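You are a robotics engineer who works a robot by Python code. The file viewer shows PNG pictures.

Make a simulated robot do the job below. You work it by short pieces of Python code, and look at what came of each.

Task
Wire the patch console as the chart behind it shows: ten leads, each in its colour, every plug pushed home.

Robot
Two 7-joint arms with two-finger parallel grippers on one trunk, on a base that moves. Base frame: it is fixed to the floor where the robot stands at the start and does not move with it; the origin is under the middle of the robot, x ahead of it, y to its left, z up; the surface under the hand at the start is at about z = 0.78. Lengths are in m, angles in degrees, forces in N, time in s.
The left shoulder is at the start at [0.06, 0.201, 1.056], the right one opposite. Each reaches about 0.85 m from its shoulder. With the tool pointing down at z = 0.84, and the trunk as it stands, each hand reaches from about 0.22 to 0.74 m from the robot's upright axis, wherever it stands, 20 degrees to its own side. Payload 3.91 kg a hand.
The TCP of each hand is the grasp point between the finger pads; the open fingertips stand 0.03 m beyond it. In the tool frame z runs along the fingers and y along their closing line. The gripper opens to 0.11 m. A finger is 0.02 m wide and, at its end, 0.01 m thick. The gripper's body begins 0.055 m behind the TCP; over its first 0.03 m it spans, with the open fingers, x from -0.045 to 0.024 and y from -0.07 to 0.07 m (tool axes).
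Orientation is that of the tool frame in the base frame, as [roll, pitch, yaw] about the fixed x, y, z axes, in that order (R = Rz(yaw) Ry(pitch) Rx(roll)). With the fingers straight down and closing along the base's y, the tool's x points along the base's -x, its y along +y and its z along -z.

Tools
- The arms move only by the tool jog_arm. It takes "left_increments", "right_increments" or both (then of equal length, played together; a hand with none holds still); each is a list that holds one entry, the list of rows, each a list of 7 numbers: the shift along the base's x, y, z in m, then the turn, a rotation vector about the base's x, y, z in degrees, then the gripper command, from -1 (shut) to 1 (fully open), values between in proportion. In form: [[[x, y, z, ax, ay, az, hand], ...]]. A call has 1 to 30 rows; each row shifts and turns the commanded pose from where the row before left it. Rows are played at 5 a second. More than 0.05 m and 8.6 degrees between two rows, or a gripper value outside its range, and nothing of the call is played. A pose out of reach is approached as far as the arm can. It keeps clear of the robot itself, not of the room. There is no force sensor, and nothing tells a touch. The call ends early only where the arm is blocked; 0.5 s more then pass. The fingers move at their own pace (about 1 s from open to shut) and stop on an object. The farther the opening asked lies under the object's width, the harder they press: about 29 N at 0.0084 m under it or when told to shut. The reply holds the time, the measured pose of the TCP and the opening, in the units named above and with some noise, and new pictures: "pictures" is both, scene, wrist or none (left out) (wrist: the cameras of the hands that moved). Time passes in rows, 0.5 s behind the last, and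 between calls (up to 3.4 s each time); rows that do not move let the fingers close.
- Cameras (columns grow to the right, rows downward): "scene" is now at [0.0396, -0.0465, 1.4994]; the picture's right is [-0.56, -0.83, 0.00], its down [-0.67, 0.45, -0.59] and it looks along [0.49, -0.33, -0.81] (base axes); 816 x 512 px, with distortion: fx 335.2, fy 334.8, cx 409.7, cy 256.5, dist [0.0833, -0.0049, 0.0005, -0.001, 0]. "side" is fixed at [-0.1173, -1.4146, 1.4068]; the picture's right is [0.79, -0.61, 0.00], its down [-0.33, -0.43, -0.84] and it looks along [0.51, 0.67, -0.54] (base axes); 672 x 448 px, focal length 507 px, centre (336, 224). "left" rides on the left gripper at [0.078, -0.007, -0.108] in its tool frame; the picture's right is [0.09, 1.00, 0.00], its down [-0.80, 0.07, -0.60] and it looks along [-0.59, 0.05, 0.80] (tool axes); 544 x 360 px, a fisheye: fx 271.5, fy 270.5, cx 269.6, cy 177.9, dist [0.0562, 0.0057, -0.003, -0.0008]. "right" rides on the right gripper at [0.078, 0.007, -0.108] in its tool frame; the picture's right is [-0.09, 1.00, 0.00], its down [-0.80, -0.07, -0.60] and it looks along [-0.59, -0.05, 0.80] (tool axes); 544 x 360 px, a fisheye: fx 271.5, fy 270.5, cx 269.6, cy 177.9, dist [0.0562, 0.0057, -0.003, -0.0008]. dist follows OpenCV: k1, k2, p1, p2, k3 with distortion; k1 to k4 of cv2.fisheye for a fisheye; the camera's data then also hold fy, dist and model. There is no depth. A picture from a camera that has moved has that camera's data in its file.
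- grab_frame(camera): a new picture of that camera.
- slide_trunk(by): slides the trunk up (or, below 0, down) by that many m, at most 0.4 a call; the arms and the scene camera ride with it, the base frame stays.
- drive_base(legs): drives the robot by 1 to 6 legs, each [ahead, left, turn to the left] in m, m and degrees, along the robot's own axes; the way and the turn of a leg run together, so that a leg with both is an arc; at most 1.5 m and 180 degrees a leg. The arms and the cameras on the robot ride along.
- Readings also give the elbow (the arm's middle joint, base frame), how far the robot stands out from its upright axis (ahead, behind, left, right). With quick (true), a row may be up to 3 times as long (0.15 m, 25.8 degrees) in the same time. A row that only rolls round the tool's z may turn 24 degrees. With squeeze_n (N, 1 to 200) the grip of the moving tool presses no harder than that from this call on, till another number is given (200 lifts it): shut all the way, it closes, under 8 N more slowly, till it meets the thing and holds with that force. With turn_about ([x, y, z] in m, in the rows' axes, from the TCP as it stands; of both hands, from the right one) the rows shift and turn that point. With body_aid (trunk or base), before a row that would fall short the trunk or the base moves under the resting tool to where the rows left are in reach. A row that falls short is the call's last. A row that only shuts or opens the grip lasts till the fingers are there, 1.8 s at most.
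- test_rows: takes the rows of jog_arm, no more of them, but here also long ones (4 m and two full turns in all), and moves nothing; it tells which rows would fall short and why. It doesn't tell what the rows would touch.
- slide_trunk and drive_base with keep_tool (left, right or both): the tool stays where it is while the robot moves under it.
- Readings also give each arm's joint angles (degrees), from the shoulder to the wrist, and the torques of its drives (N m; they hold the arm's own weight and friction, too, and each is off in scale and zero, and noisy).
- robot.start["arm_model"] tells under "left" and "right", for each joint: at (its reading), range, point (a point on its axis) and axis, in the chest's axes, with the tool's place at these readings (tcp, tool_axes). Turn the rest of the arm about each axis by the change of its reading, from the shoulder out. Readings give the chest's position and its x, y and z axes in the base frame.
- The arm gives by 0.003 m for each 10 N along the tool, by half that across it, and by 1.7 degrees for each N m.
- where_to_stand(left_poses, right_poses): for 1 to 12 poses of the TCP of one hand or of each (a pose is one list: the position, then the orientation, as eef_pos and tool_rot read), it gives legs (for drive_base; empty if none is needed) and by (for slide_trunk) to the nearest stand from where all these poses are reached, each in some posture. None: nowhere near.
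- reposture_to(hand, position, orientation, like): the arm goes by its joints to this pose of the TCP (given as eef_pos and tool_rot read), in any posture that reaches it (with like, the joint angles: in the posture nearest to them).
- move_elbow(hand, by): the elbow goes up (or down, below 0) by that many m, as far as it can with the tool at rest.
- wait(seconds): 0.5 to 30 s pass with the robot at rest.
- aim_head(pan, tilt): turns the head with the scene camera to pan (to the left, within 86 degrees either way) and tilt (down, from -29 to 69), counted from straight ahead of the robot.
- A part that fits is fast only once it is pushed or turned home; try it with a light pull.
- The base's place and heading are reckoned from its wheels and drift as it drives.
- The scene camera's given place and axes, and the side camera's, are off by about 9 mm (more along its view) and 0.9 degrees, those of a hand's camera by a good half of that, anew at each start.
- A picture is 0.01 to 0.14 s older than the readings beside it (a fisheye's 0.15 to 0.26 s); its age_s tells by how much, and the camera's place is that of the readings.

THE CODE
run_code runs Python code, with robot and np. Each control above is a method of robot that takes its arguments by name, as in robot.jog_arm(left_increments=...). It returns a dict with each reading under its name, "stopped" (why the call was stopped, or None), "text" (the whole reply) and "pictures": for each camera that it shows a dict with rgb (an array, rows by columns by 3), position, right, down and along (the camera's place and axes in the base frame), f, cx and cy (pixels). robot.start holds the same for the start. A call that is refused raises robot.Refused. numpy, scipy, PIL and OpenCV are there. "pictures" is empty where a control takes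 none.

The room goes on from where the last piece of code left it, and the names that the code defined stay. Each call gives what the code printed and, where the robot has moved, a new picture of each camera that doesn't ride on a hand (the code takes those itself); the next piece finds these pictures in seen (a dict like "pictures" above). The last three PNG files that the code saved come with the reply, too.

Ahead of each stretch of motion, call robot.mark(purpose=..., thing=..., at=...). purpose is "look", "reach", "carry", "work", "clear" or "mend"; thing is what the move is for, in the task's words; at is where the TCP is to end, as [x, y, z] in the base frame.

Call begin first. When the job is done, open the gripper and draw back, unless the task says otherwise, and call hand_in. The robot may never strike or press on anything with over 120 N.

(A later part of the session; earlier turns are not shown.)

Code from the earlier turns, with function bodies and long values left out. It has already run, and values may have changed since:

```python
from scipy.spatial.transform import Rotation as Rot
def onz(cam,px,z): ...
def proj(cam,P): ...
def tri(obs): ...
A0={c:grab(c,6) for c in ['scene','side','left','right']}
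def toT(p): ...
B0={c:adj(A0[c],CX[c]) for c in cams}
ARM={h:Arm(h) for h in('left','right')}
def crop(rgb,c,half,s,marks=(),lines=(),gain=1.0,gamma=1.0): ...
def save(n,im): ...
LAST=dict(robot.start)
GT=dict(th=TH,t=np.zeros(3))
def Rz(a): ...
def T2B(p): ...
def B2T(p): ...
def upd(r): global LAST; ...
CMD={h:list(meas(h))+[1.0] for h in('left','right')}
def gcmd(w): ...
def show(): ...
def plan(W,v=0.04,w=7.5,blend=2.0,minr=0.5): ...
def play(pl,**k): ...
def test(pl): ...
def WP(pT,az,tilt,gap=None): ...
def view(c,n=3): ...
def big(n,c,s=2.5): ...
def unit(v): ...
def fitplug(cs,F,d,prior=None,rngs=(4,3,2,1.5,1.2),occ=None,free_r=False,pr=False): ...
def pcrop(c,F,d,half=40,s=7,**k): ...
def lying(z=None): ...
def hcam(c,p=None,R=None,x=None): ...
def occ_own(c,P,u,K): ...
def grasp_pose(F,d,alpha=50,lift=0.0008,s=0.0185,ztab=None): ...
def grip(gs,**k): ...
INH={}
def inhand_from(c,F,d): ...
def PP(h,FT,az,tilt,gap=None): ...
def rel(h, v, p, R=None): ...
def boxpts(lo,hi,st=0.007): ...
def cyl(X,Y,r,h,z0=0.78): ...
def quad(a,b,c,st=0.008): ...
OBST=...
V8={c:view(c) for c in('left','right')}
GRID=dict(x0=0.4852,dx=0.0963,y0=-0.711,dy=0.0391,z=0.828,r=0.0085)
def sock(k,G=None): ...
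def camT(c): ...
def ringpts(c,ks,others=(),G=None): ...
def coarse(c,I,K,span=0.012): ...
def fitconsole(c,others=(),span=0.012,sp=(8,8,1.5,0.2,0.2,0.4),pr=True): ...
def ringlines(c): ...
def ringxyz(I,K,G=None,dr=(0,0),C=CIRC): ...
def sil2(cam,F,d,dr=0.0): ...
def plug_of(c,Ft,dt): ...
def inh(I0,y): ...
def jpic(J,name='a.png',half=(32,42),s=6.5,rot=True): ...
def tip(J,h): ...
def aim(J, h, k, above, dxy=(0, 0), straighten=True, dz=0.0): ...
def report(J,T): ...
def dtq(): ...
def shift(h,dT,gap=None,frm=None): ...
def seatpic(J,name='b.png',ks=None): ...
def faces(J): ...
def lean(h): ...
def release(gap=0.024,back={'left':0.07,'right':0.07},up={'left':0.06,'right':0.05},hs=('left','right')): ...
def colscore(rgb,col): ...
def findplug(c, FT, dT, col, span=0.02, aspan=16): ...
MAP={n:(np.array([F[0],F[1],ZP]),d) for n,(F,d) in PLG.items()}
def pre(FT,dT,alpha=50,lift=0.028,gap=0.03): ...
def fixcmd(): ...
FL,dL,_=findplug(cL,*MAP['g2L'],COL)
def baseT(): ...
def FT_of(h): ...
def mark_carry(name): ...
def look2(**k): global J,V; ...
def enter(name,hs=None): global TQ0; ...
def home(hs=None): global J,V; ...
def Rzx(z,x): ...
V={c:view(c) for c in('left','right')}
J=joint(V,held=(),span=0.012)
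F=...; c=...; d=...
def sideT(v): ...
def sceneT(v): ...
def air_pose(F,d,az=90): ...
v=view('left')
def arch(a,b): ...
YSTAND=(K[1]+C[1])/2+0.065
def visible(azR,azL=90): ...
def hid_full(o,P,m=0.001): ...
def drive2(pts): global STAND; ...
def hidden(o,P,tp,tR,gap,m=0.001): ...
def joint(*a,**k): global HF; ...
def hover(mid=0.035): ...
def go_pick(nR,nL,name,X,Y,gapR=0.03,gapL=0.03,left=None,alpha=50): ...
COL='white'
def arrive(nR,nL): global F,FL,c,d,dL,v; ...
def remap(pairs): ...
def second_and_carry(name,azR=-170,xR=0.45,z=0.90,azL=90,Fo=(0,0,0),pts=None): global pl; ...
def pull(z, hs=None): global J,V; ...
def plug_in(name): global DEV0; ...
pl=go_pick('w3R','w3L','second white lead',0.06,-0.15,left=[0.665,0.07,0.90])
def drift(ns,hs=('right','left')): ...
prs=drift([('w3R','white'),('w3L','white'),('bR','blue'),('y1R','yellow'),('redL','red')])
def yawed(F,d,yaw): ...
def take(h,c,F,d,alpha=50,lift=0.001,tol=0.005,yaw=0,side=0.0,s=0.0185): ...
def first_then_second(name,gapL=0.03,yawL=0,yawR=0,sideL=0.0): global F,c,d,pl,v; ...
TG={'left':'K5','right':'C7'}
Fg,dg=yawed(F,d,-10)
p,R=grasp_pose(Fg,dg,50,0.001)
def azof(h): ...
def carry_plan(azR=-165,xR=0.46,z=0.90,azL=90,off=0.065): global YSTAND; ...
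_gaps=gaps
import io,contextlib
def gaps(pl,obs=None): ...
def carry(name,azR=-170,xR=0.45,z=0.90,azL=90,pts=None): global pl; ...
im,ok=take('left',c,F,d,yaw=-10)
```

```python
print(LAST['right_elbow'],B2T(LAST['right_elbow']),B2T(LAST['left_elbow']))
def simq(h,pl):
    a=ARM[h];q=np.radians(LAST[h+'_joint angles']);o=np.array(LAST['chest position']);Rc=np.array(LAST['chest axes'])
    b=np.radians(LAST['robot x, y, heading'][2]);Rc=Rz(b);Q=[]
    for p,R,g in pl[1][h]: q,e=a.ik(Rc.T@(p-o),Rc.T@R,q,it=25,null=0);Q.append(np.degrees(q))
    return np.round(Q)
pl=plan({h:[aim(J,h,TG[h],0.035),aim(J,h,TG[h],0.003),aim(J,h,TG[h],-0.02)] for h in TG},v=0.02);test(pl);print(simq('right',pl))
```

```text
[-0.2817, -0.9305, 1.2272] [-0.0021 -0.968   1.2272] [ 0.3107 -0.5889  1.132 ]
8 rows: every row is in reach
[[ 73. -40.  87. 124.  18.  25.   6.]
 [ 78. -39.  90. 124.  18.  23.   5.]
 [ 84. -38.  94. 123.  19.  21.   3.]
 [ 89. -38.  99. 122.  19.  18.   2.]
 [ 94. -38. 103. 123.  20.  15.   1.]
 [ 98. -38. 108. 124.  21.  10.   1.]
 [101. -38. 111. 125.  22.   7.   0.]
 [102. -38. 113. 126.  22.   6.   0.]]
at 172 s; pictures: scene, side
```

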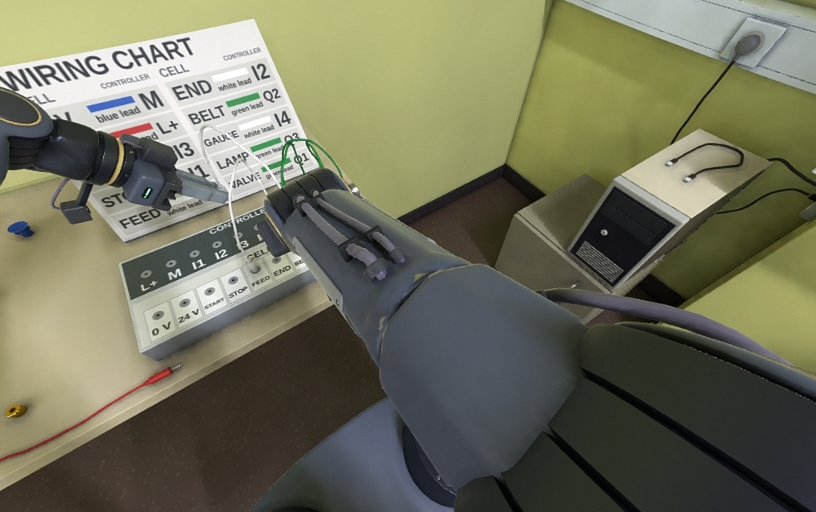

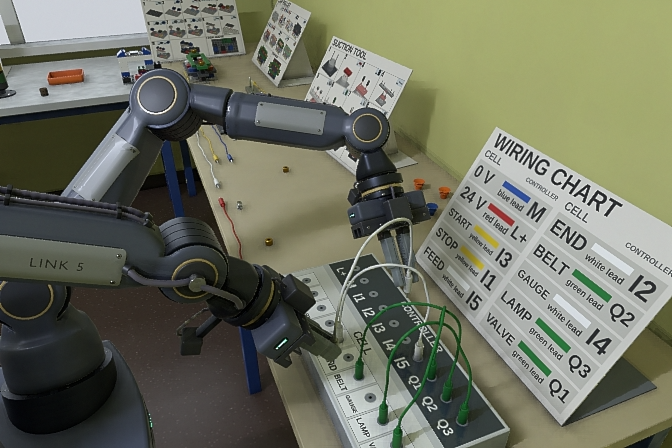

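```python
def selfmotion(h,sg,n=40,step=8):
    a=ARM[h];q=np.radians(LAST[h+'_joint angles']);p,R,_,_=a.fk(q);prev=None;out=[]
    for i in range(n):
        t,Rc,P,A=a.fk(q);Jm=np.vstack([np.cross(A,t-P).T,A.T]);nv=np.linalg.svd(Jm)[2][-1]
        nv=nv*(np.sign(nv@prev) if prev is not None else sg*np.sign(nv[0]));prev=nv
        out.append(np.r_[np.degrees(q),P[3]*1000]);q,e=a.ik(p,R,q+nv*np.radians(step),it=6,null=0)
    return np.round(out)
print(selfmotion('right',-1)[::2]);print(selfmotion('right',1,8)[::2])
a=ARM['right'];q0=np.radians(LAST['right_joint angles']);p0,R0,_,_=a.fk(q0);q1,e=a.ik(p0,R0,np.radians([-13,6,27,124,-65,49,81]),null=0);print(np.degrees(q1))
print([np.round((a.fk(q0+(q1-q0)*s)[0]-p0)*1000) for s in(0.25,0.5,0.75)])
```

```text
[[  72.  -40.   86.  124.   18.   26.    6.  -11.  -94.  314.]
 [  71.  -36.   88.  124.    7.   25.   17.   -6. -117.  321.]
 [  71.  -32.   90.  124.   -4.   25.   27.   -0. -139.  328.]
 [  71.  -28.   93.  124.  -16.   26.   37.    7. -162.  332.]
 [  72.  -24.   97.  124.  -27.   28.   47.   17. -186.  336.]
 [  74.  -19.  102.  124.  -37.   30.   56.   29. -212.  337.]
 [  79.  -14.  109.  124.  -46.   34.   64.   42. -237.  336.]
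 [  87.  -10.  120.  124.  -52.   37.   69.   55. -257.  334.]
 [  97.   -8.  131.  124.  -55.   40.   72.   63. -270.  331.]
 [ 107.   -7.  142.  124.  -57.   41.   73.   70. -279.  329.]
 [ 111.   -6.  147.  124.  -58.   42.   74.   72. -282.  328.]
 [ 111.   -6.  147.  124.  -58.   42.   74.   72. -282.  328.]
 [ 111.   -6.  147.  124.  -58.   42.   74.   72. -282.  328.]
 [ 111.   -6.  147.  124.  -58.   42.   74.   72. -282.  328.]
 [ 111.   -6.  147.  124.  -58.   42.   74.   72. -282.  328.]
 [ 111.   -6.  147.  124.  -58.   42.   74.   72. -282.  328.]
 [ 111.   -6.  147.  124.  -58.   42.   74.   72. -282.  328.]
 [ 111.   -6.  147.  124.  -58.   42.   74.   72. -282.  328.]
 [ 111.   -6.  147.  124.  -58.   42.   74.   72. -282.  328.]
 [ 111.   -6.  147.  124.  -58.   42.   74.   72. -282.  328.]]
[[ 72. -40.  86. 124.  18.  26.   6. -11. -94. 314.]
 [ 72. -45.  83. 124.  29.  28.  -4. -15. -69. 303.]
 [ 73. -50.  80. 124.  40.  32. -13. -17. -41. 289.]
 [ 75. -56.  77. 124.  50.  36. -22. -16.  -9. 269.]]
[-12.4281   6.1542  26.8925 124.0128 -64.0149  47.4145  78.4487]
[array([-26.,  -6.,  44.]), array([-33., -19.,  49.]), array([-21., -20.,  28.])]
at 172 s; pictures: none, as the robot has not moved
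```

```python
def hover(mid=0.035,upd_inh=True):
    if upd_inh:
        for h in J['inh']: INH[h]=J['inh'][h]
    W={}
    for h in TG:
        e=(tip(J,h)-sock(TG[h]));st=upd_inh
        W[h]=[aim(J,h,TG[h],0.055,dxy=(min(e[0],0)*0.7,0),straighten=st),aim(J,h,TG[h],0.025,dxy=(e[0]*0.1,0),straighten=st),aim(J,h,TG[h],0.003,straighten=st)]
    pl=plan(W,v=[0.02,0.02,0.013],blend=2.5);gaps(pl);play(pl);show();look2(span=0.003);jpic(J)
hover(upd_inh=False);big('b.png',V['left'],2);big('c.png',V['right'],2);print(B2T(LAST['right_elbow']))
```

```text
{'hands': (0.0573, 7), 'l:a4': (0.0095, 2), 'r:a2': (0.0209, 7), 'r:a1': (0.022, 7), 'r:a3': (0.0276, 7), 'l:console': (0.0204, 7), 'r:console': (0.0221, 7)}
left T [ 0.5812 -0.8852  0.8753] dev mm [ 0.4 -0.4 -0.5] deg [-0.05 -0.03 -0.03] gap 0.0106 q [1.9, 50.3, 28.1, 70.7, -2.7, 56.5, -72.5]
right T [ 0.4645 -0.9839  0.8781] dev mm [1.5 0.  0.3] deg [ 0.01 -0.09 -0.05] gap 0.0107 q [96.3, -37.7, 106.6, 124.7, 20.5, 9.9, 1.4]
t 174.7 base T [ 0.0058 -0.8722] 0.69 chest z 0.915
shared [-0.68  2.03  0.06 -0.1   0.   -0.   -0.13  0.01] | rings {'l': '101/101 0.15', 'r': '182/183 0.18'} plugs {'l>l': '17/18 0.39', 'l>r': '38/44 0.38', 'r>l': '40/46 0.31', 'r>r': '24/26 0.34'}
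  left pose [-0.05 -0.4   0.6  -0.17  0.03  0.18] plug [-0.25 -1.14 -0.01  0.13 -0.34  0.07] sd [0.15 0.19 0.19 0.54 0.42]
  right pose [ 0.04  0.41 -0.73 -0.1  -0.02 -0.15] plug [ 0.1  -0.06 -0.12  0.35  0.34  0.05] sd [0.17 0.28 0.18 0.61 0.38]
left K5 tip-socket mm [-0.22  1.09  2.91] lean deg [-0.3 -0.1]
right C7 tip-socket mm [-0.79  1.39  3.31] lean deg [-0.2  0.3]
[ 0.0881 -0.9693  1.2363]
at 175 s; pictures: scene, side, a.png, b.png, c.png
```

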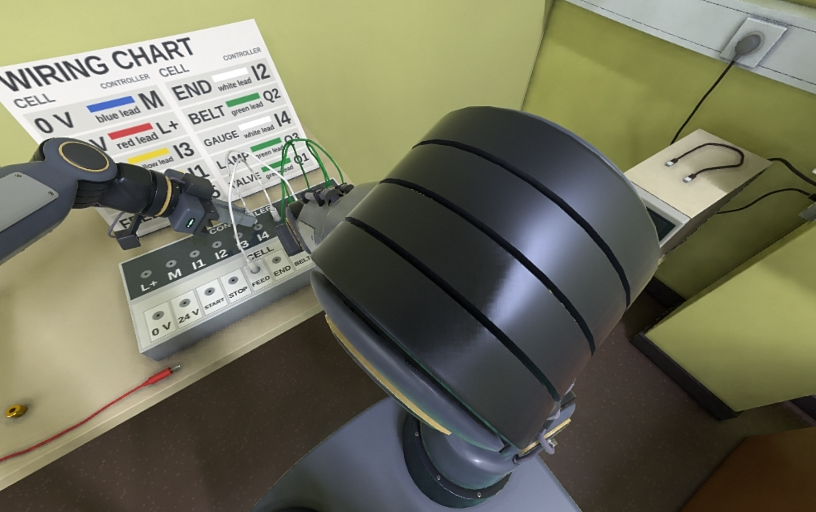

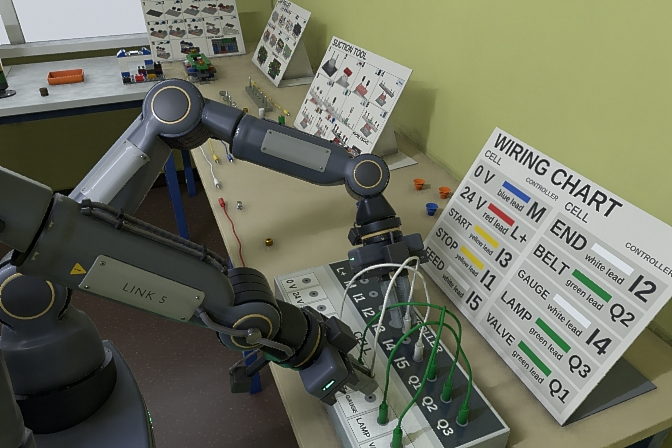

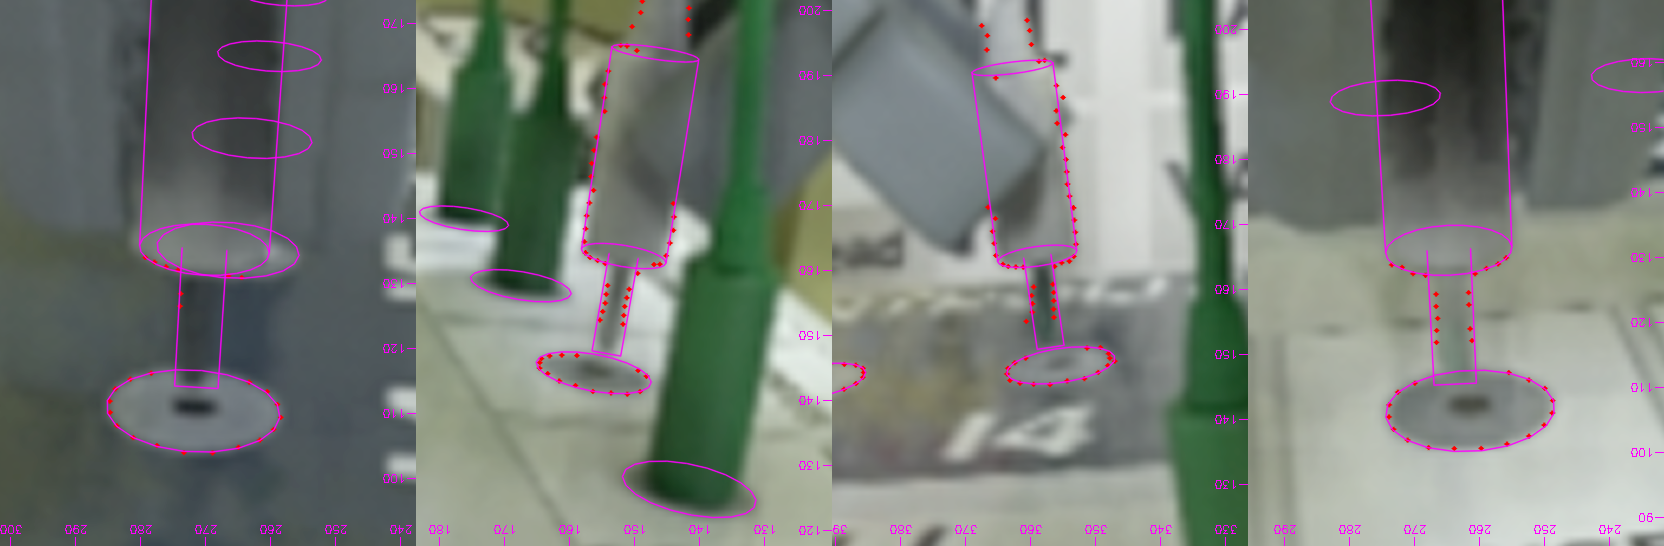

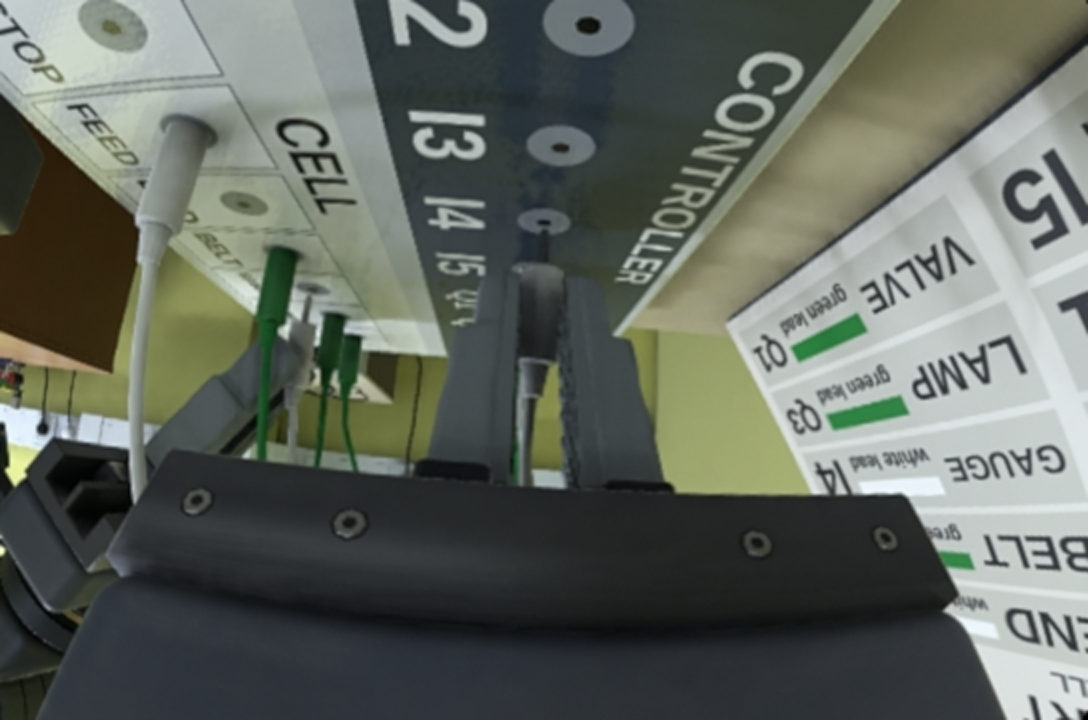

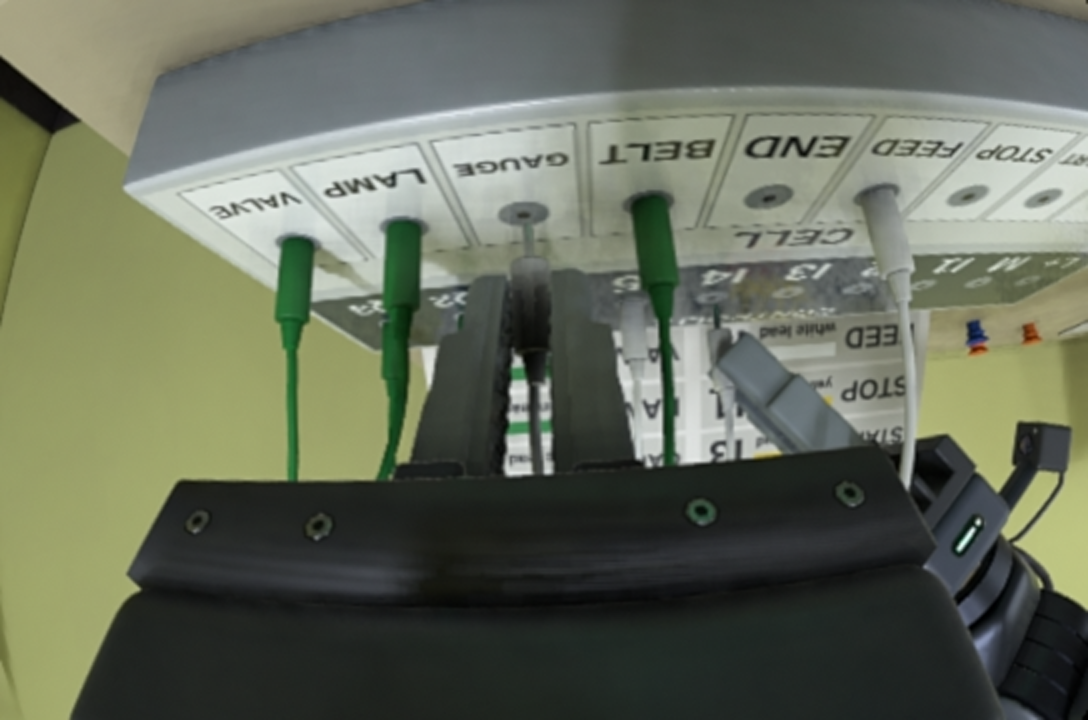

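```python
plug_in('white lead, GAUGE and I4');show()
```

```text
left dtq [ 0.57  1.11 -0.23  1.22 -0.14  0.2  -0.01]
right dtq [ 0.12 -1.4  -0.57  2.27  0.03  0.29  0.05]
left K5 tip-socket mm [-0.38 -0.2  -2.43] lean deg [-0.5 -0.3]
right C7 tip-socket mm [-0.51  0.09 -2.38] lean deg [-1.   0.5]
entered False
left T [ 0.5813 -0.8846  0.869 ] dev mm [-0.6 -0.4  1.1] deg [-0.25 -0.03 -0.03] gap 0.0106 q [2.1, 50.8, 28.1, 71.2, -2.7, 55.4, -72.8]
right T [ 0.4634 -0.9842  0.87  ] dev mm [-1.4 -0.2  0.5] deg [ 0.16 -0.19  0.27] gap 0.0107 q [98.4, -37.4, 108.9, 125.5, 20.8, 7.7, 0.9]
t 176.1 base T [ 0.0066 -0.8714] 0.76 chest z 0.9151
at 176 s; pictures: scene, side, a.png
```

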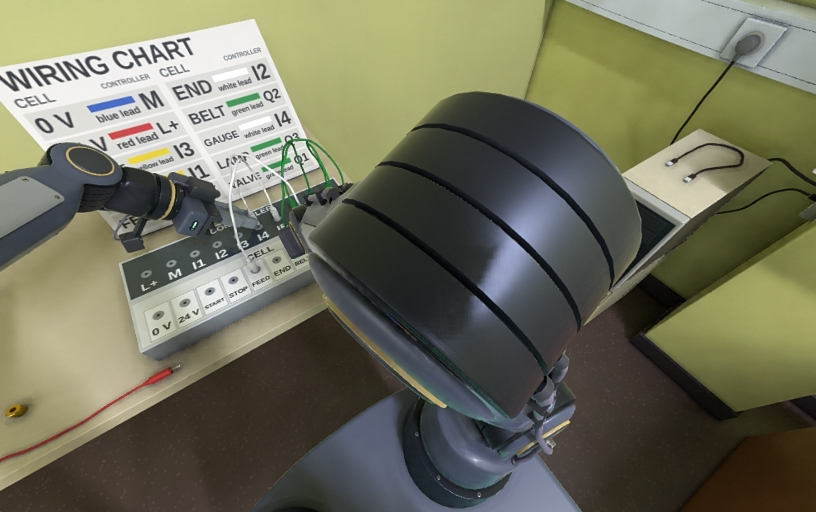

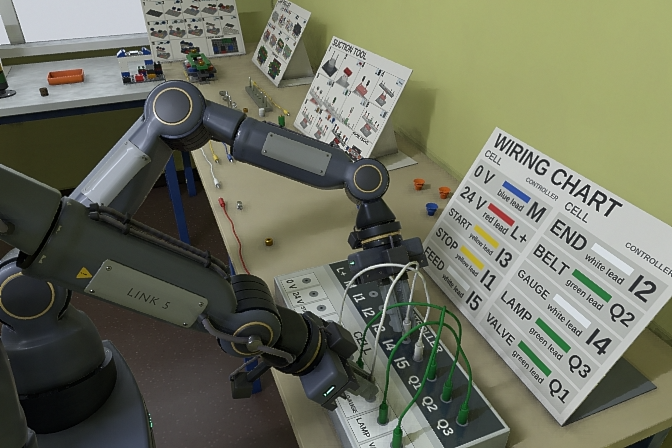

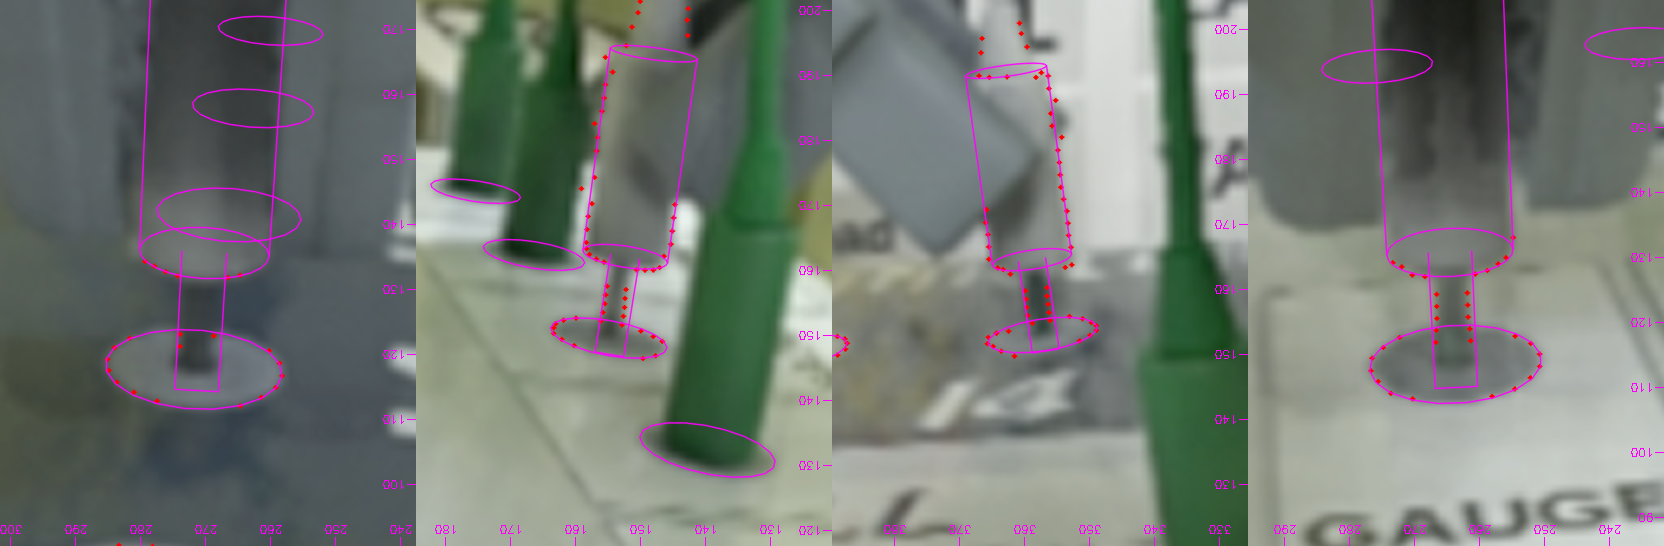

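```python
def home(hs=None):
    global J,V
    hs=hs or list(TG)
    play(plan({h:[shift(h,[0,0,-np.clip(tip(J,h)[2]-GRID['z']+0.014+0.005,0.0145,0.0165)])] for h in hs},v=0.004,blend=1));dtq()
    V={c:view(c) for c in('left','right')};J=joint(V,span=0,pr=False);faces(J)
    return {h:plug_of(J['C'][h],*INH[h])[0][2]-GRID['z'] for h in hs}
z=home();seatpic(J,'c.png');show()
if max(z.values())<0.001: pull(z)
```

```text
left dtq [ 1.91  7.67 -3.27  3.65 -1.13  0.24 -0.06]
right dtq [ 1.98 -3.94  2.39  7.43  0.17  2.01  0.08]
left K5 face-socket mm [-0.34  0.02 -0.  ]
right C7 face-socket mm [ 0.73  0.35 -0.44]
left T [ 0.5808 -0.8847  0.8577] dev mm [-0.5 -1.   6.3] deg [-0.55 -0.27 -0.04] gap 0.0106 q [2.8, 52.0, 28.2, 71.6, -2.7, 54.1, -73.9]
right T [ 0.4641 -0.9831  0.8607] dev mm [-0.2  0.4  7.7] deg [ 0.13 -1.09  0.18] gap 0.0107 q [101.4, -37.6, 112.3, 126.5, 21.2, 3.9, 0.7]
t 177.6 base T [ 0.0059 -0.8715] 0.82 chest z 0.915
left dtq [-0.32 -0.9  -0.3   0.2  -0.03  0.26  0.07]
right dtq [ 0.2   0.34 -2.05  1.07 -0.16  0.09 -0.03]
left K5 face-socket mm [-0.22  0.05  0.04]
right C7 face-socket mm [ 0.65  0.23 -0.41]
at 179 s; pictures: scene, side, c.png, b.png
```

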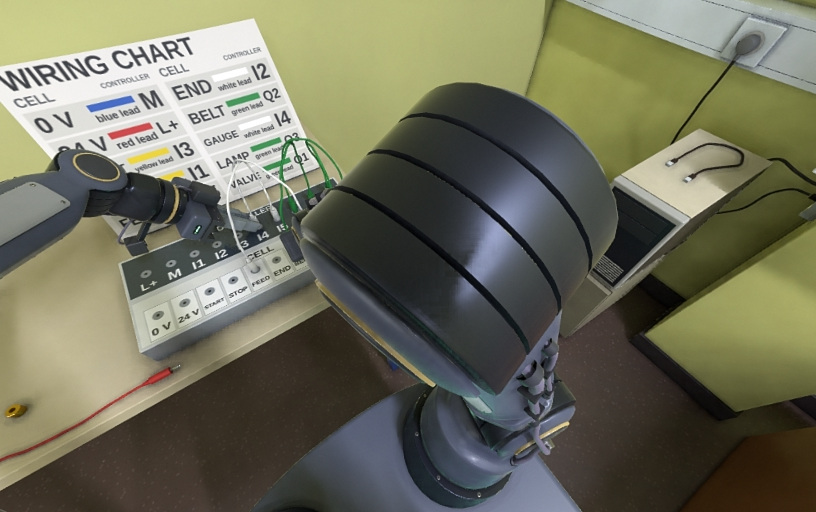

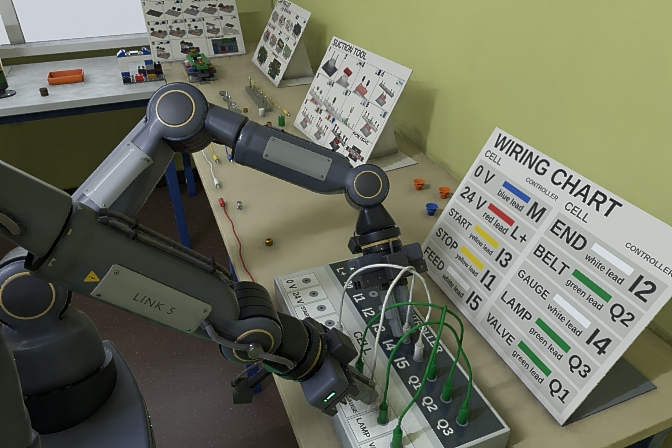

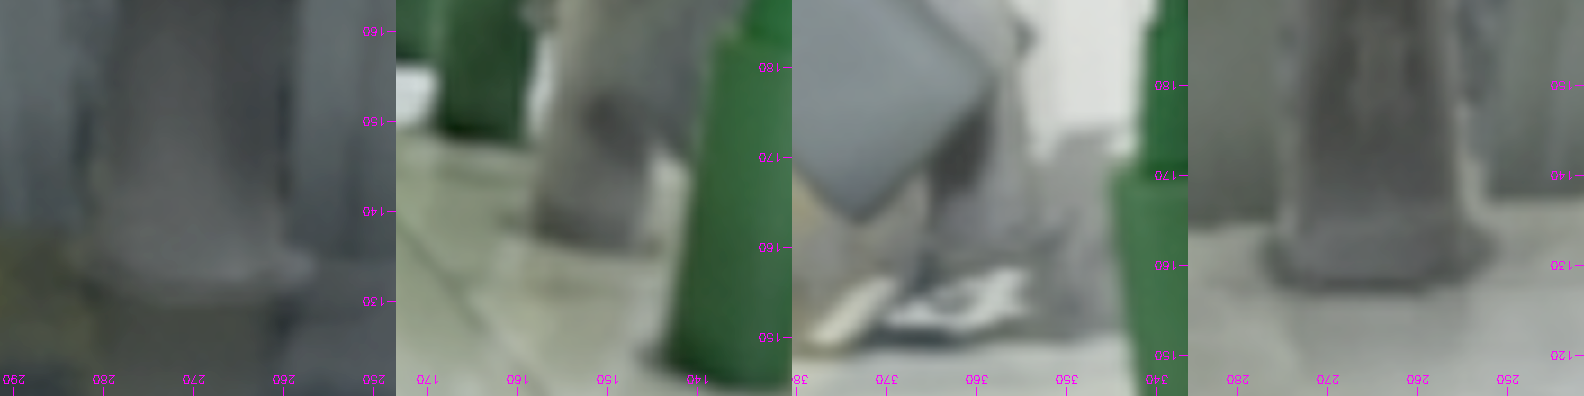

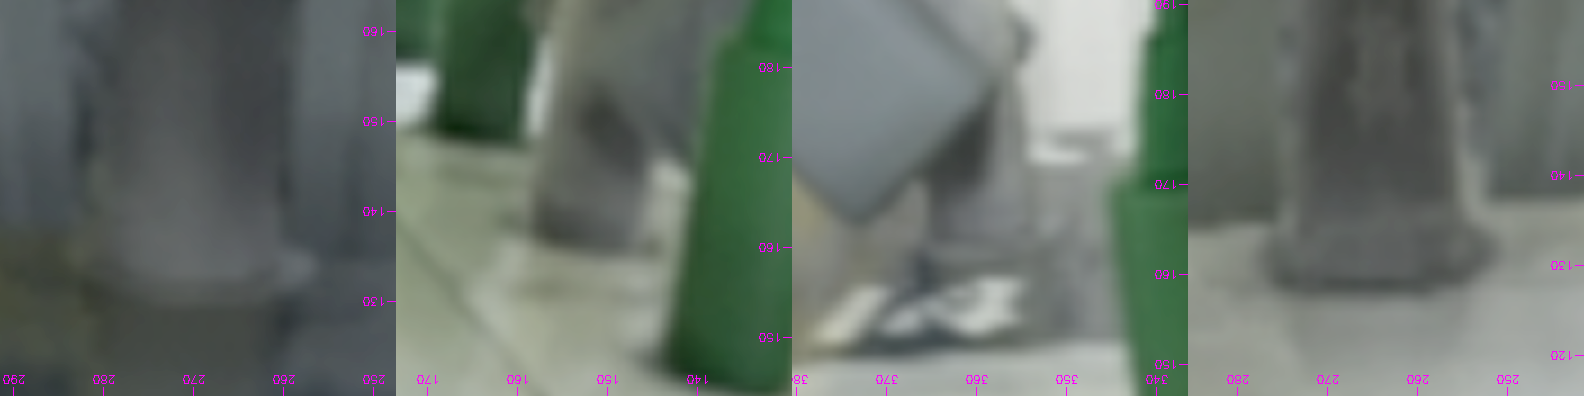

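```python
release(gap=0.022,back={'left':0.07,'right':0.075});OBST['a5']=arch('K5','C7');show()
vs=view('side',4)
save('a.png',np.vstack([np.hstack([crop(A0['scene']['rgb'],(150,262),(110,40),5.5),crop(vs['rgb'],(265,100),(40,40),5.5)]),np.hstack([crop(A0['left']['rgb'],(330,222),(75,40),5.5),crop(A0['right']['rgb'],(490,220),(50,40),5.5),np.zeros((440,275,3),np.uint8)])]))
save('b.png',crop(V8['right']['rgb'],(480,145),(64,45),10)[::-1,::-1])
save('c.png',crop(vs['rgb'],(400,350),(110,98),4.5))
```

```text
left T [ 0.5784 -0.8151  0.9205] dev mm [-1.1 -1.3  0.8] deg [-0.06  0.05  0.01] gap 0.0216 q [8.3, 43.9, 29.8, 69.4, -0.9, 65.6, -76.0]
right T [ 0.3901 -0.9826  0.9107] dev mm [ 1.1 -1.4 -0.3] deg [0.17 0.11 0.17] gap 0.0216 q [68.0, -38.7, 83.8, 133.2, 18.8, 18.8, 4.9]
t 181.1 base T [ 0.0058 -0.8712] 0.79 chest z 0.9139
at 181 s; pictures: scene, side, a.png, b.png, c.png
```

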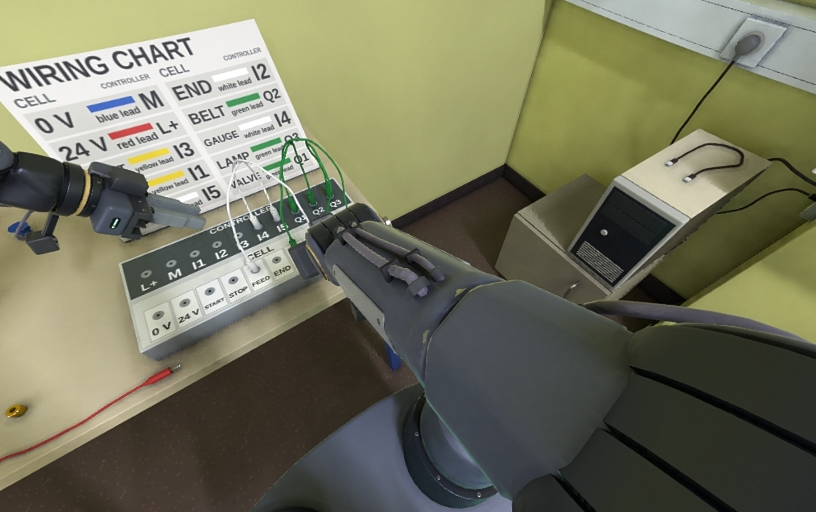

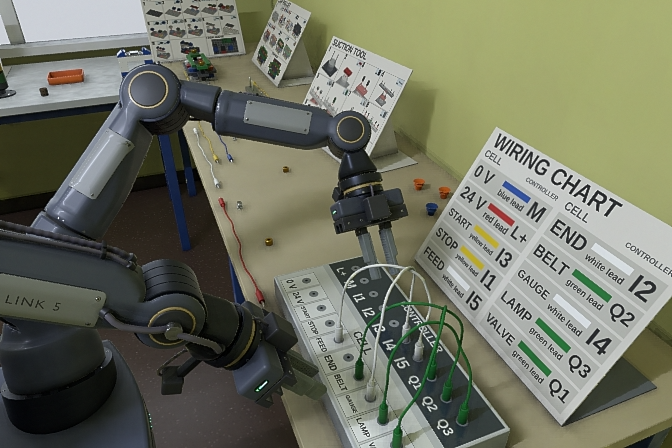

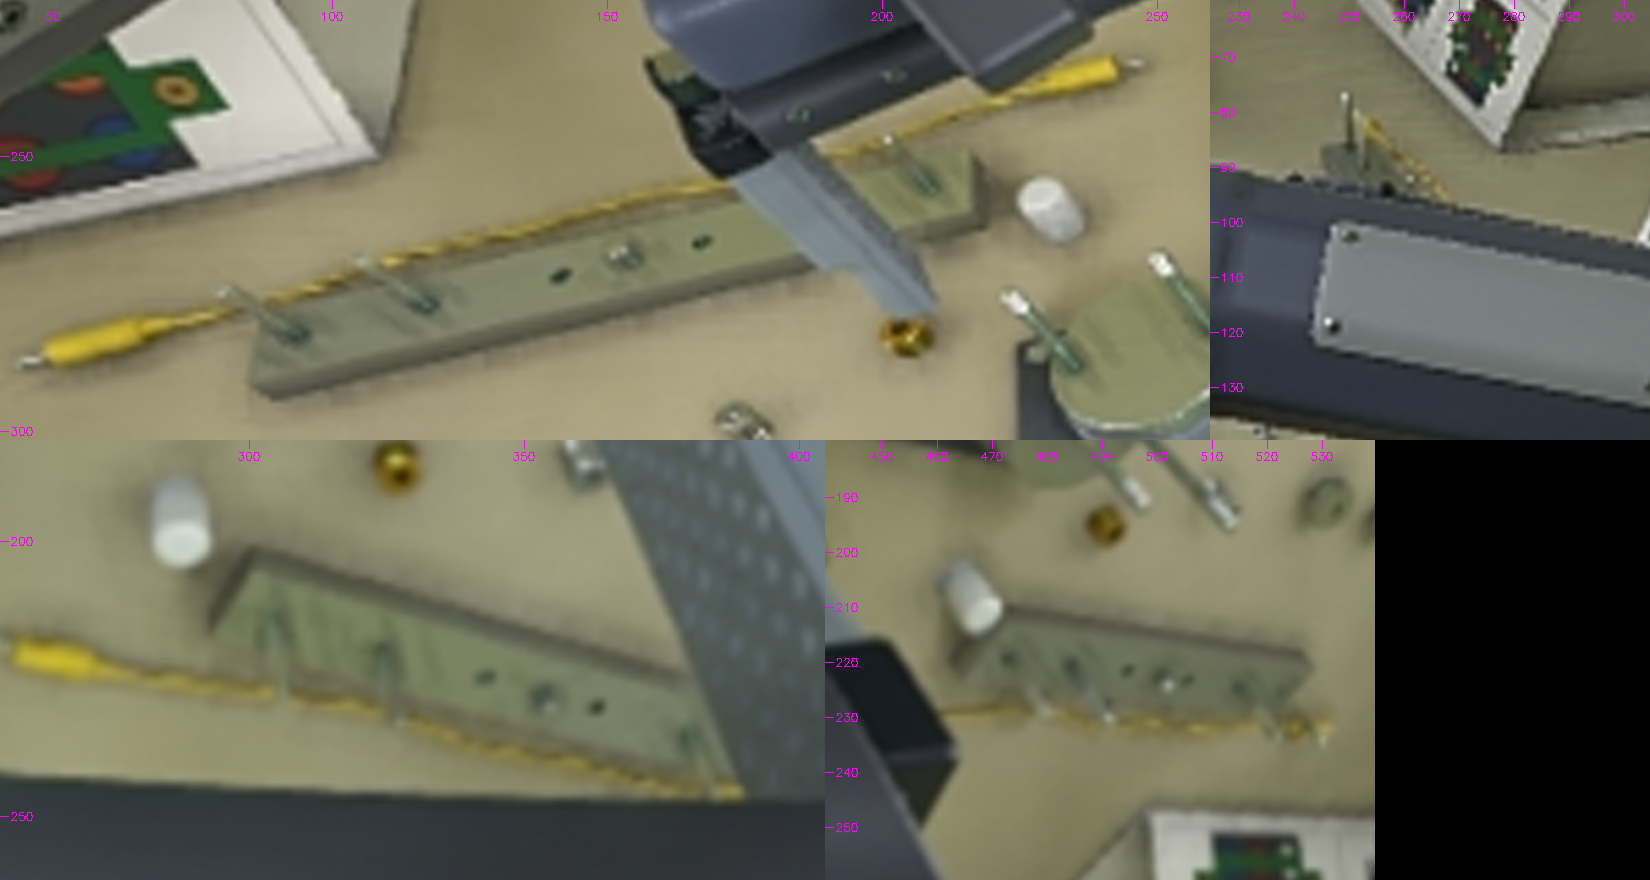

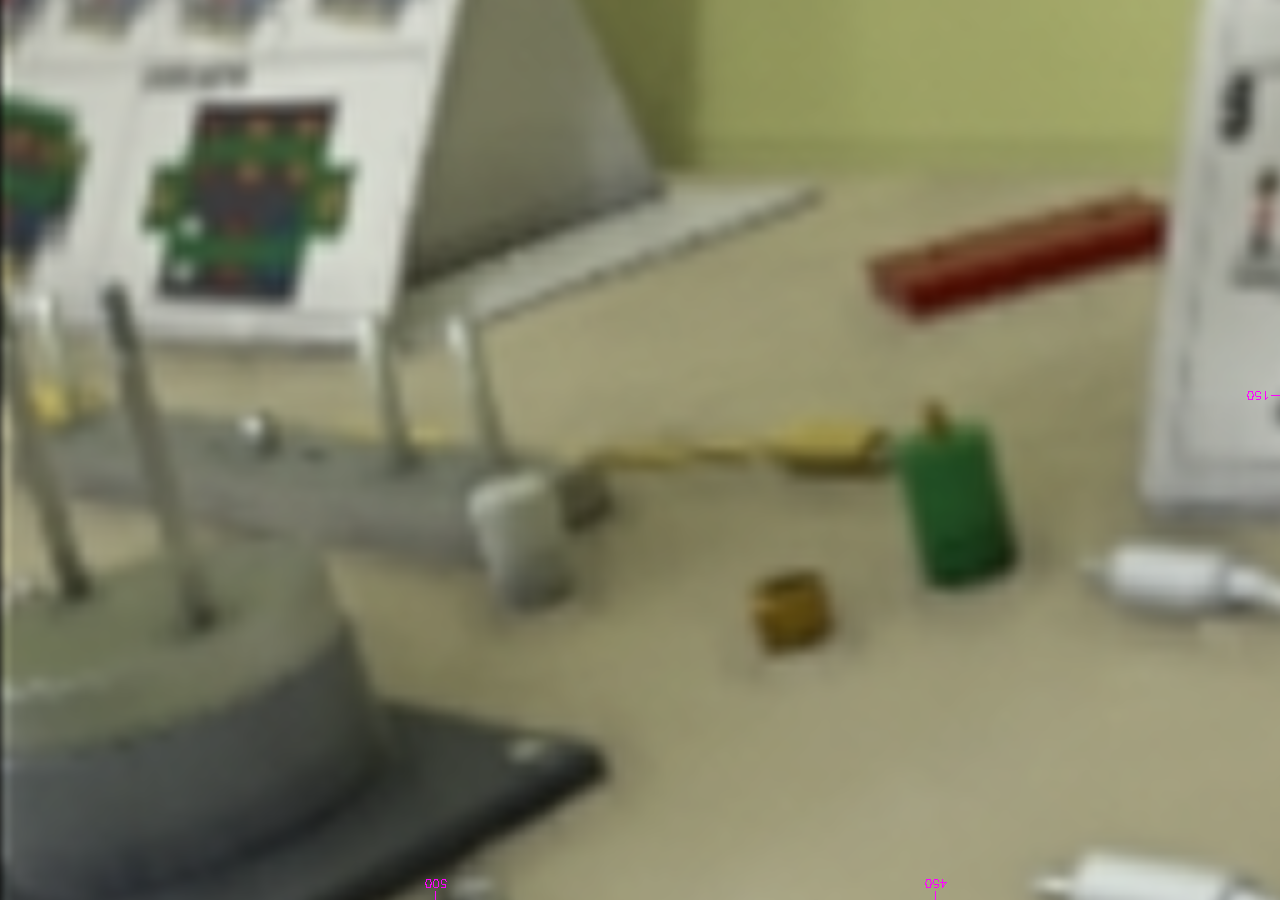

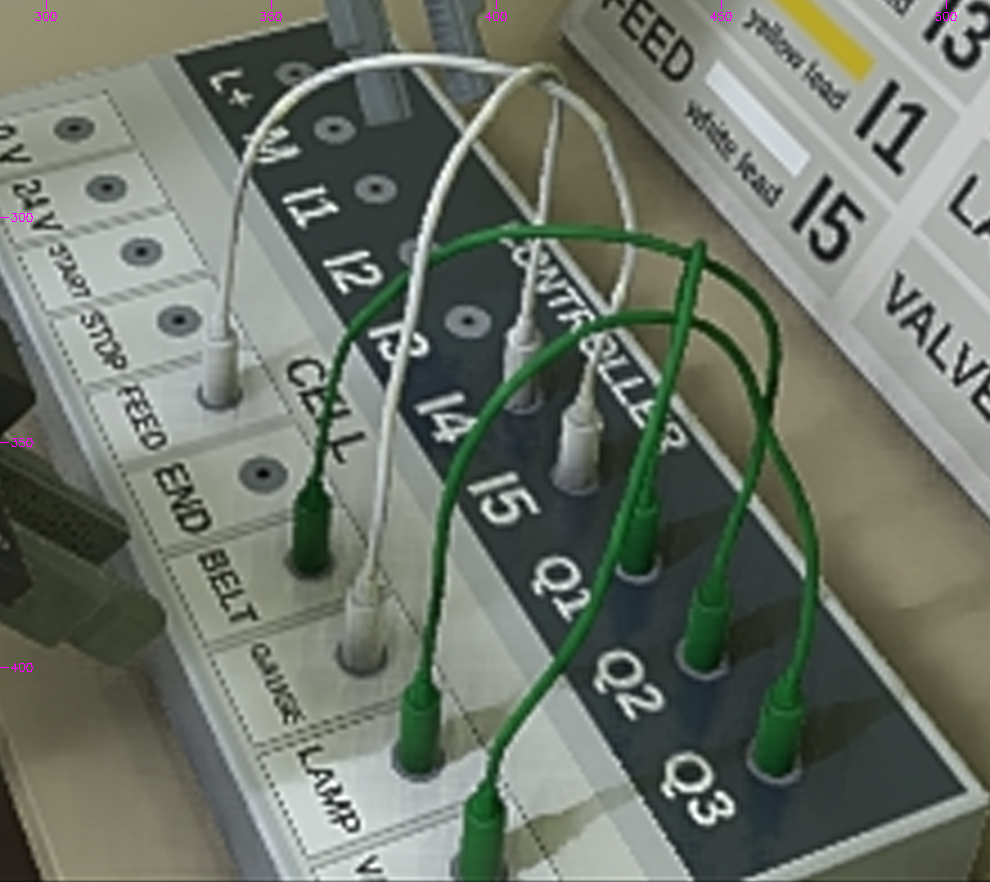

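```python
def T0(c):
    o=dict(c);o['position']=toT(c['position'])-[0,0,0.0035]
    for k in('right','down','along'):o[k]=toT(c[k])
    return o
sT,lT,dT_=T0(B0['scene']),T0(B0['left']),T0(B0['side'])
GTn=dict(GT);GT.update(V8['right']['GT']);rT=camT(hcam(V8['right']));GT.update(GTn)
PO=[tri([(sT,(201,247.9)),(lT,(306,227.9)),(rT,(497.7,157.5))]),tri([(lT,(326.7,232.4)),(rT,(506.5,157.5))]),tri([(sT,(105.9,269.1)),(dT_,(252.8,82))]),tri([(sT,(81,274.6)),(dT_,(249.3,77.5))])]
for p in PO: print(p)
print('bar top',tri([(sT,(208.2,255.1)),(lT,(304,214.6))]),onz(sT,[(217,249.5),(217,259.5),(85.5,290.5),(86,281)],0.795))
print('white top',tri([(sT,(229.5,258)),(lT,(287.5,200.3))]),'chart2',onz(sT,[(108,249.5),(40,264.5)],0.782),'red',onz(rT,[(452,157.5),(428,162)],0.781))
robot.mark(purpose='reach',thing='first yellow lead',at=[float(a) for a in pre(*MAP['y1R'],lift=0.001)[0]])
play(plan({'left':[shift('left',[-0.02,0.02,0.06])]},v=0.035,blend=2))
COL='yellow';drive2([(-0.04,0.11)]);show()
prs=drift([('y1R','yellow'),('bR','blue'),('w1L','white'),('w1R','white'),('y2R','yellow')])
```

```text
(array([0.6641, 0.284 , 0.8376]), [[-0.0, -0.3], [0.8, -1.1], [-0.6, 0.6]])
(array([0.6649, 0.3277, 0.8355]), [[0.5, -0.6], [-0.4, 0.4]])
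(array([0.6768, 0.4798, 0.8233]), [[0.1, 0.2], [0.1, -0.1]])
(array([0.6731, 0.5208, 0.8286]), [[-0.1, -0.1], [-0.0, 0.1]])
bar top (array([0.6752, 0.2886, 0.7938]), [[0.1, 0.1], [0.0, 0.1]]) [[0.6859 0.2684 0.795 ]
 [0.654  0.2687 0.795 ]
 [0.6545 0.5321 0.795 ]
 [0.6818 0.5357 0.795 ]]
white top (array([0.6668, 0.2495, 0.7751]), [[-0.4, -0.0], [-0.4, -0.3]]) chart2 [[0.7786 0.516  0.782 ]
 [0.7761 0.6467 0.782 ]] red [[0.8362 0.3304 0.781 ]
 [0.8844 0.2767 0.781 ]]
left T [0.5224 0.2076 0.9797] dev mm [ 0.1 -0.2  0.3] deg [-0.05 -0.03  0.09] gap 0.0216 q [9.0, 37.3, 31.1, 68.3, 0.8, 72.6, -74.1]
right T [0.35   0.0219 0.911 ] dev mm [ 0.6 -0.4 -0.2] deg [-0.03 -0.02  0.  ] gap 0.0216 q [67.9, -38.7, 83.7, 133.2, 18.8, 18.9, 4.9]
t 187.7 base T [-0.0355  0.1404] 0.09 chest z 0.9151
right y1R F [ 0.4429 -0.0478  0.7859] d [ 0.0183 -0.9998 -0.0006] r,L 5.15 26.27 [(39, 0.12)]
  score 0.54 off map mm [ 8.5 16.3]
right bR F [ 0.4793 -0.0578  0.7859] d [ 0.016  -0.9999 -0.0003] r,L 5.71 27.28 [(39, 0.12)]
  score 0.56 off map mm [ 7.1 19.1]
right w1L F [0.4194 0.2092 0.7859] d [0.0056 1.     0.0007] r,L 5.45 27.92 [(38, 0.19)]
  score 0.53 off map mm [ 8.4 18.8]
right w1R F [ 0.4178 -0.1943  0.7859] d [-0.0063 -1.     -0.0005] r,L 5.14 25.73 [(37, 0.16)]
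  score 0.60 off map mm [ 7.5 15.3]
right y2R F [0.7352 0.2301 0.7859] d [ 0.073  -0.9973 -0.    ] r,L 6.18 29.08 [(37, 0.13)]
  score 0.40 off map mm [ 6.8 20.5]
left y1R F [ 0.4383 -0.045   0.7859] d [-0.0307 -0.9995 -0.0007] r,L 5.30 26.30 [(34, 0.18)]
  score 0.61 off map mm [ 3.9 19.1]
left bR F [ 0.476  -0.0556  0.7859] d [-0.0203 -0.9998 -0.0004] r,L 5.57 27.05 [(39, 0.07)]
  score 0.65 off map mm [ 3.8 21.3]
at 188 s; pictures: scene, side
```

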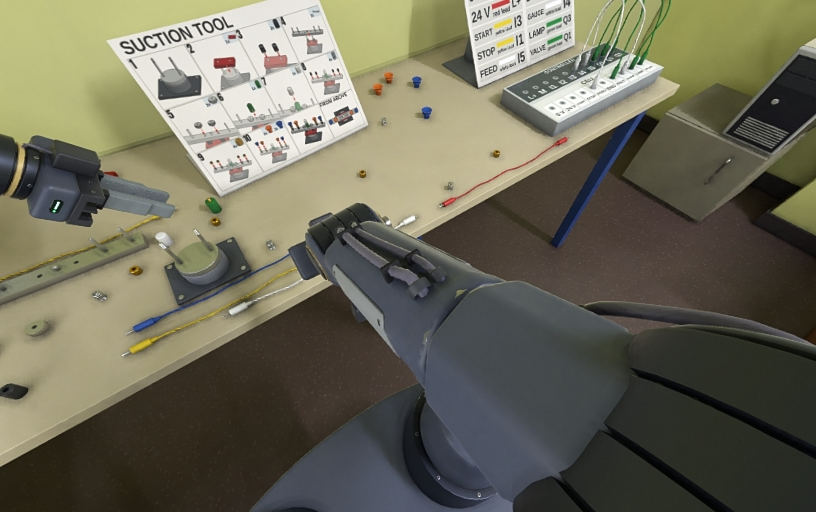

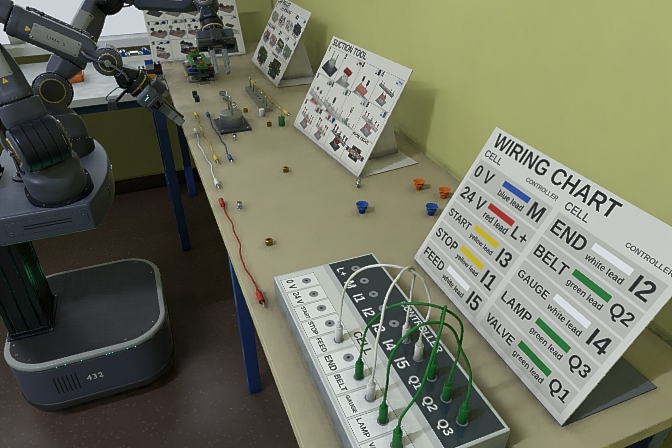

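```python
remap(prs)
for i,Y in enumerate((0.286,0.329,0.479,0.521)): OBST['post%d'%i]=cyl(0.671,Y,0.005,0.057)
OBST['bar']=boxpts(np.array([0.652,0.266,0.78]),np.array([0.69,0.538,0.796]),0.006);OBST['chart2']=quad((0.775,0.512,0.785),(0.773,0.85,0.785),(0.91,0.512,1.03))
OBST['redpart']=cyl(0.86,0.30,0.04,0.012);OBST['black1']=cyl(0.46,0.475,0.01,0.025);OBST['black2']=cyl(0.46,0.53,0.01,0.025);OBST['spring4']=cyl(0.575,0.36,0.007,0.02)
OBST['knob1']=cyl(0.562,0.445,0.014,0.015);OBST['knob2']=cyl(0.562,0.51,0.014,0.015)
def chest():
    return np.array(LAST['chest position']),Rz(np.radians(LAST['robot x, y, heading'][2]))
pt,Rt,_=WP([0.435,-0.055,0.915],-90,10);o,Rc=chest();a=ARM['right']
q1,e=a.ik(Rc.T@(pt-o),Rc.T@Rt,np.radians([-5,25,5,100,-35,70,-55]),null=0);print(np.degrees(q1),e)
q0=np.radians(LAST['right_joint angles']);ps=[]
for s in np.linspace(0,1,11):
    p,R,_,_=a.fk(q0+(q1-q0)*s);ps.append((o+Rc@p,Rc@R,-0.6));print(np.round(B2T(o+Rc@p),3),end=' ')
gaps((None,{'right':ps}))
```

```text
[-10.2328  26.7571   9.4745  89.1466 -33.2542  77.7748 -59.6967] 1.7124229197317636e-16
[0.342 0.006 0.912] [0.345 0.016 0.95 ] [0.348 0.016 0.98 ] [0.352 0.01  1.   ] [ 0.359 -0.001  1.008] [ 0.369 -0.013  1.006] [ 0.382 -0.025  0.995] [ 0.396 -0.035  0.977] [ 0.41  -0.043  0.954] [ 0.423 -0.05   0.933] [ 0.435 -0.055  0.915] {'hands': (0.1577, 1)}
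at 188 s; pictures: none, as the robot has not moved
```

```python
r=upd(robot.reposture_to(hand='right',position=[float(a) for a in pt],orientation=[float(a) for a in Rot.from_matrix(Rt).as_euler('xyz',degrees=True)],like=[float(a) for a in np.degrees(q1)]))
fixcmd();show()
FR,dR=MAP['y1R'];FL_,_=MAP['y1L']
pl=plan({'right':[WP([FR[0]+0.003,FR[1]+0.025,0.87],-90,38,0.024),pre(FR+[0.003,0,0],dR,gap=0.024)],'left':[WP([0.45,0.31,0.94],90,-12,0.028),WP([0.43,0.345,0.90],90,0)]},blend=3);t=test(pl);g=gaps(pl)
if 'every' in t['text'] and min(a for a,b in g.values())>0.012: arrive('y1R','y1L')
```

```text
left T [0.5156 0.1888 0.9799] dev mm [ 0.1 -0.2  0.3] deg [-0.06 -0.03  0.08] gap 0.0216 q [9.0, 37.1, 31.2, 68.5, 0.8, 72.5, -74.1]
right T [ 0.435  -0.0552  0.9154] dev mm [ 0.6  0.5 -0.5] deg [ 0.01 -0.07  0.03] gap 0.0216 q [-10.7, 26.5, 9.6, 89.3, -33.4, 78.3, -59.5]
t 190.7 base T [-0.0421  0.1216] 0.09 chest z 0.9148
9 rows: every row is in reach
{'hands': (0.1118, 8), 'r:spring2': (0.0397, 8)}
left T [0.4296 0.346  0.9008] dev mm [-0.4  1.   0.8] deg [-0.1  -0.1  -0.11] gap 0.0277 q [8.3, 21.6, 18.4, 93.1, -27.9, 71.6, -70.5]
right T [ 0.4382 -0.0307  0.8327] dev mm [ 0.8 -0.2 -0.2] deg [ 0.4  -0.39  0.05] gap 0.0239 q [-28.1, 50.7, -0.7, 88.8, -56.2, 90.3, -35.1]
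t 193.1 base T [-0.0421  0.1216] 0.09 chest z 0.9148
F [ 0.4323 -0.0644  0.7859] d [ 0.0003 -1.     -0.0001] r,L 5.91 26.90 [(36, 0.24)]
  score 0.88 off map mm [-2.  -0.3]
F [0.4316 0.3357 0.7859] d [-0.0021  1.      0.0003] r,L 5.59 27.75 [(38, 0.2)]
  score 0.83 off map mm [-2.7 -0. ]
{'hands': (0.1116, 1), 'r:spring2': (0.0211, 4)}
at 193 s; pictures: scene, side, a.png, b.png
```

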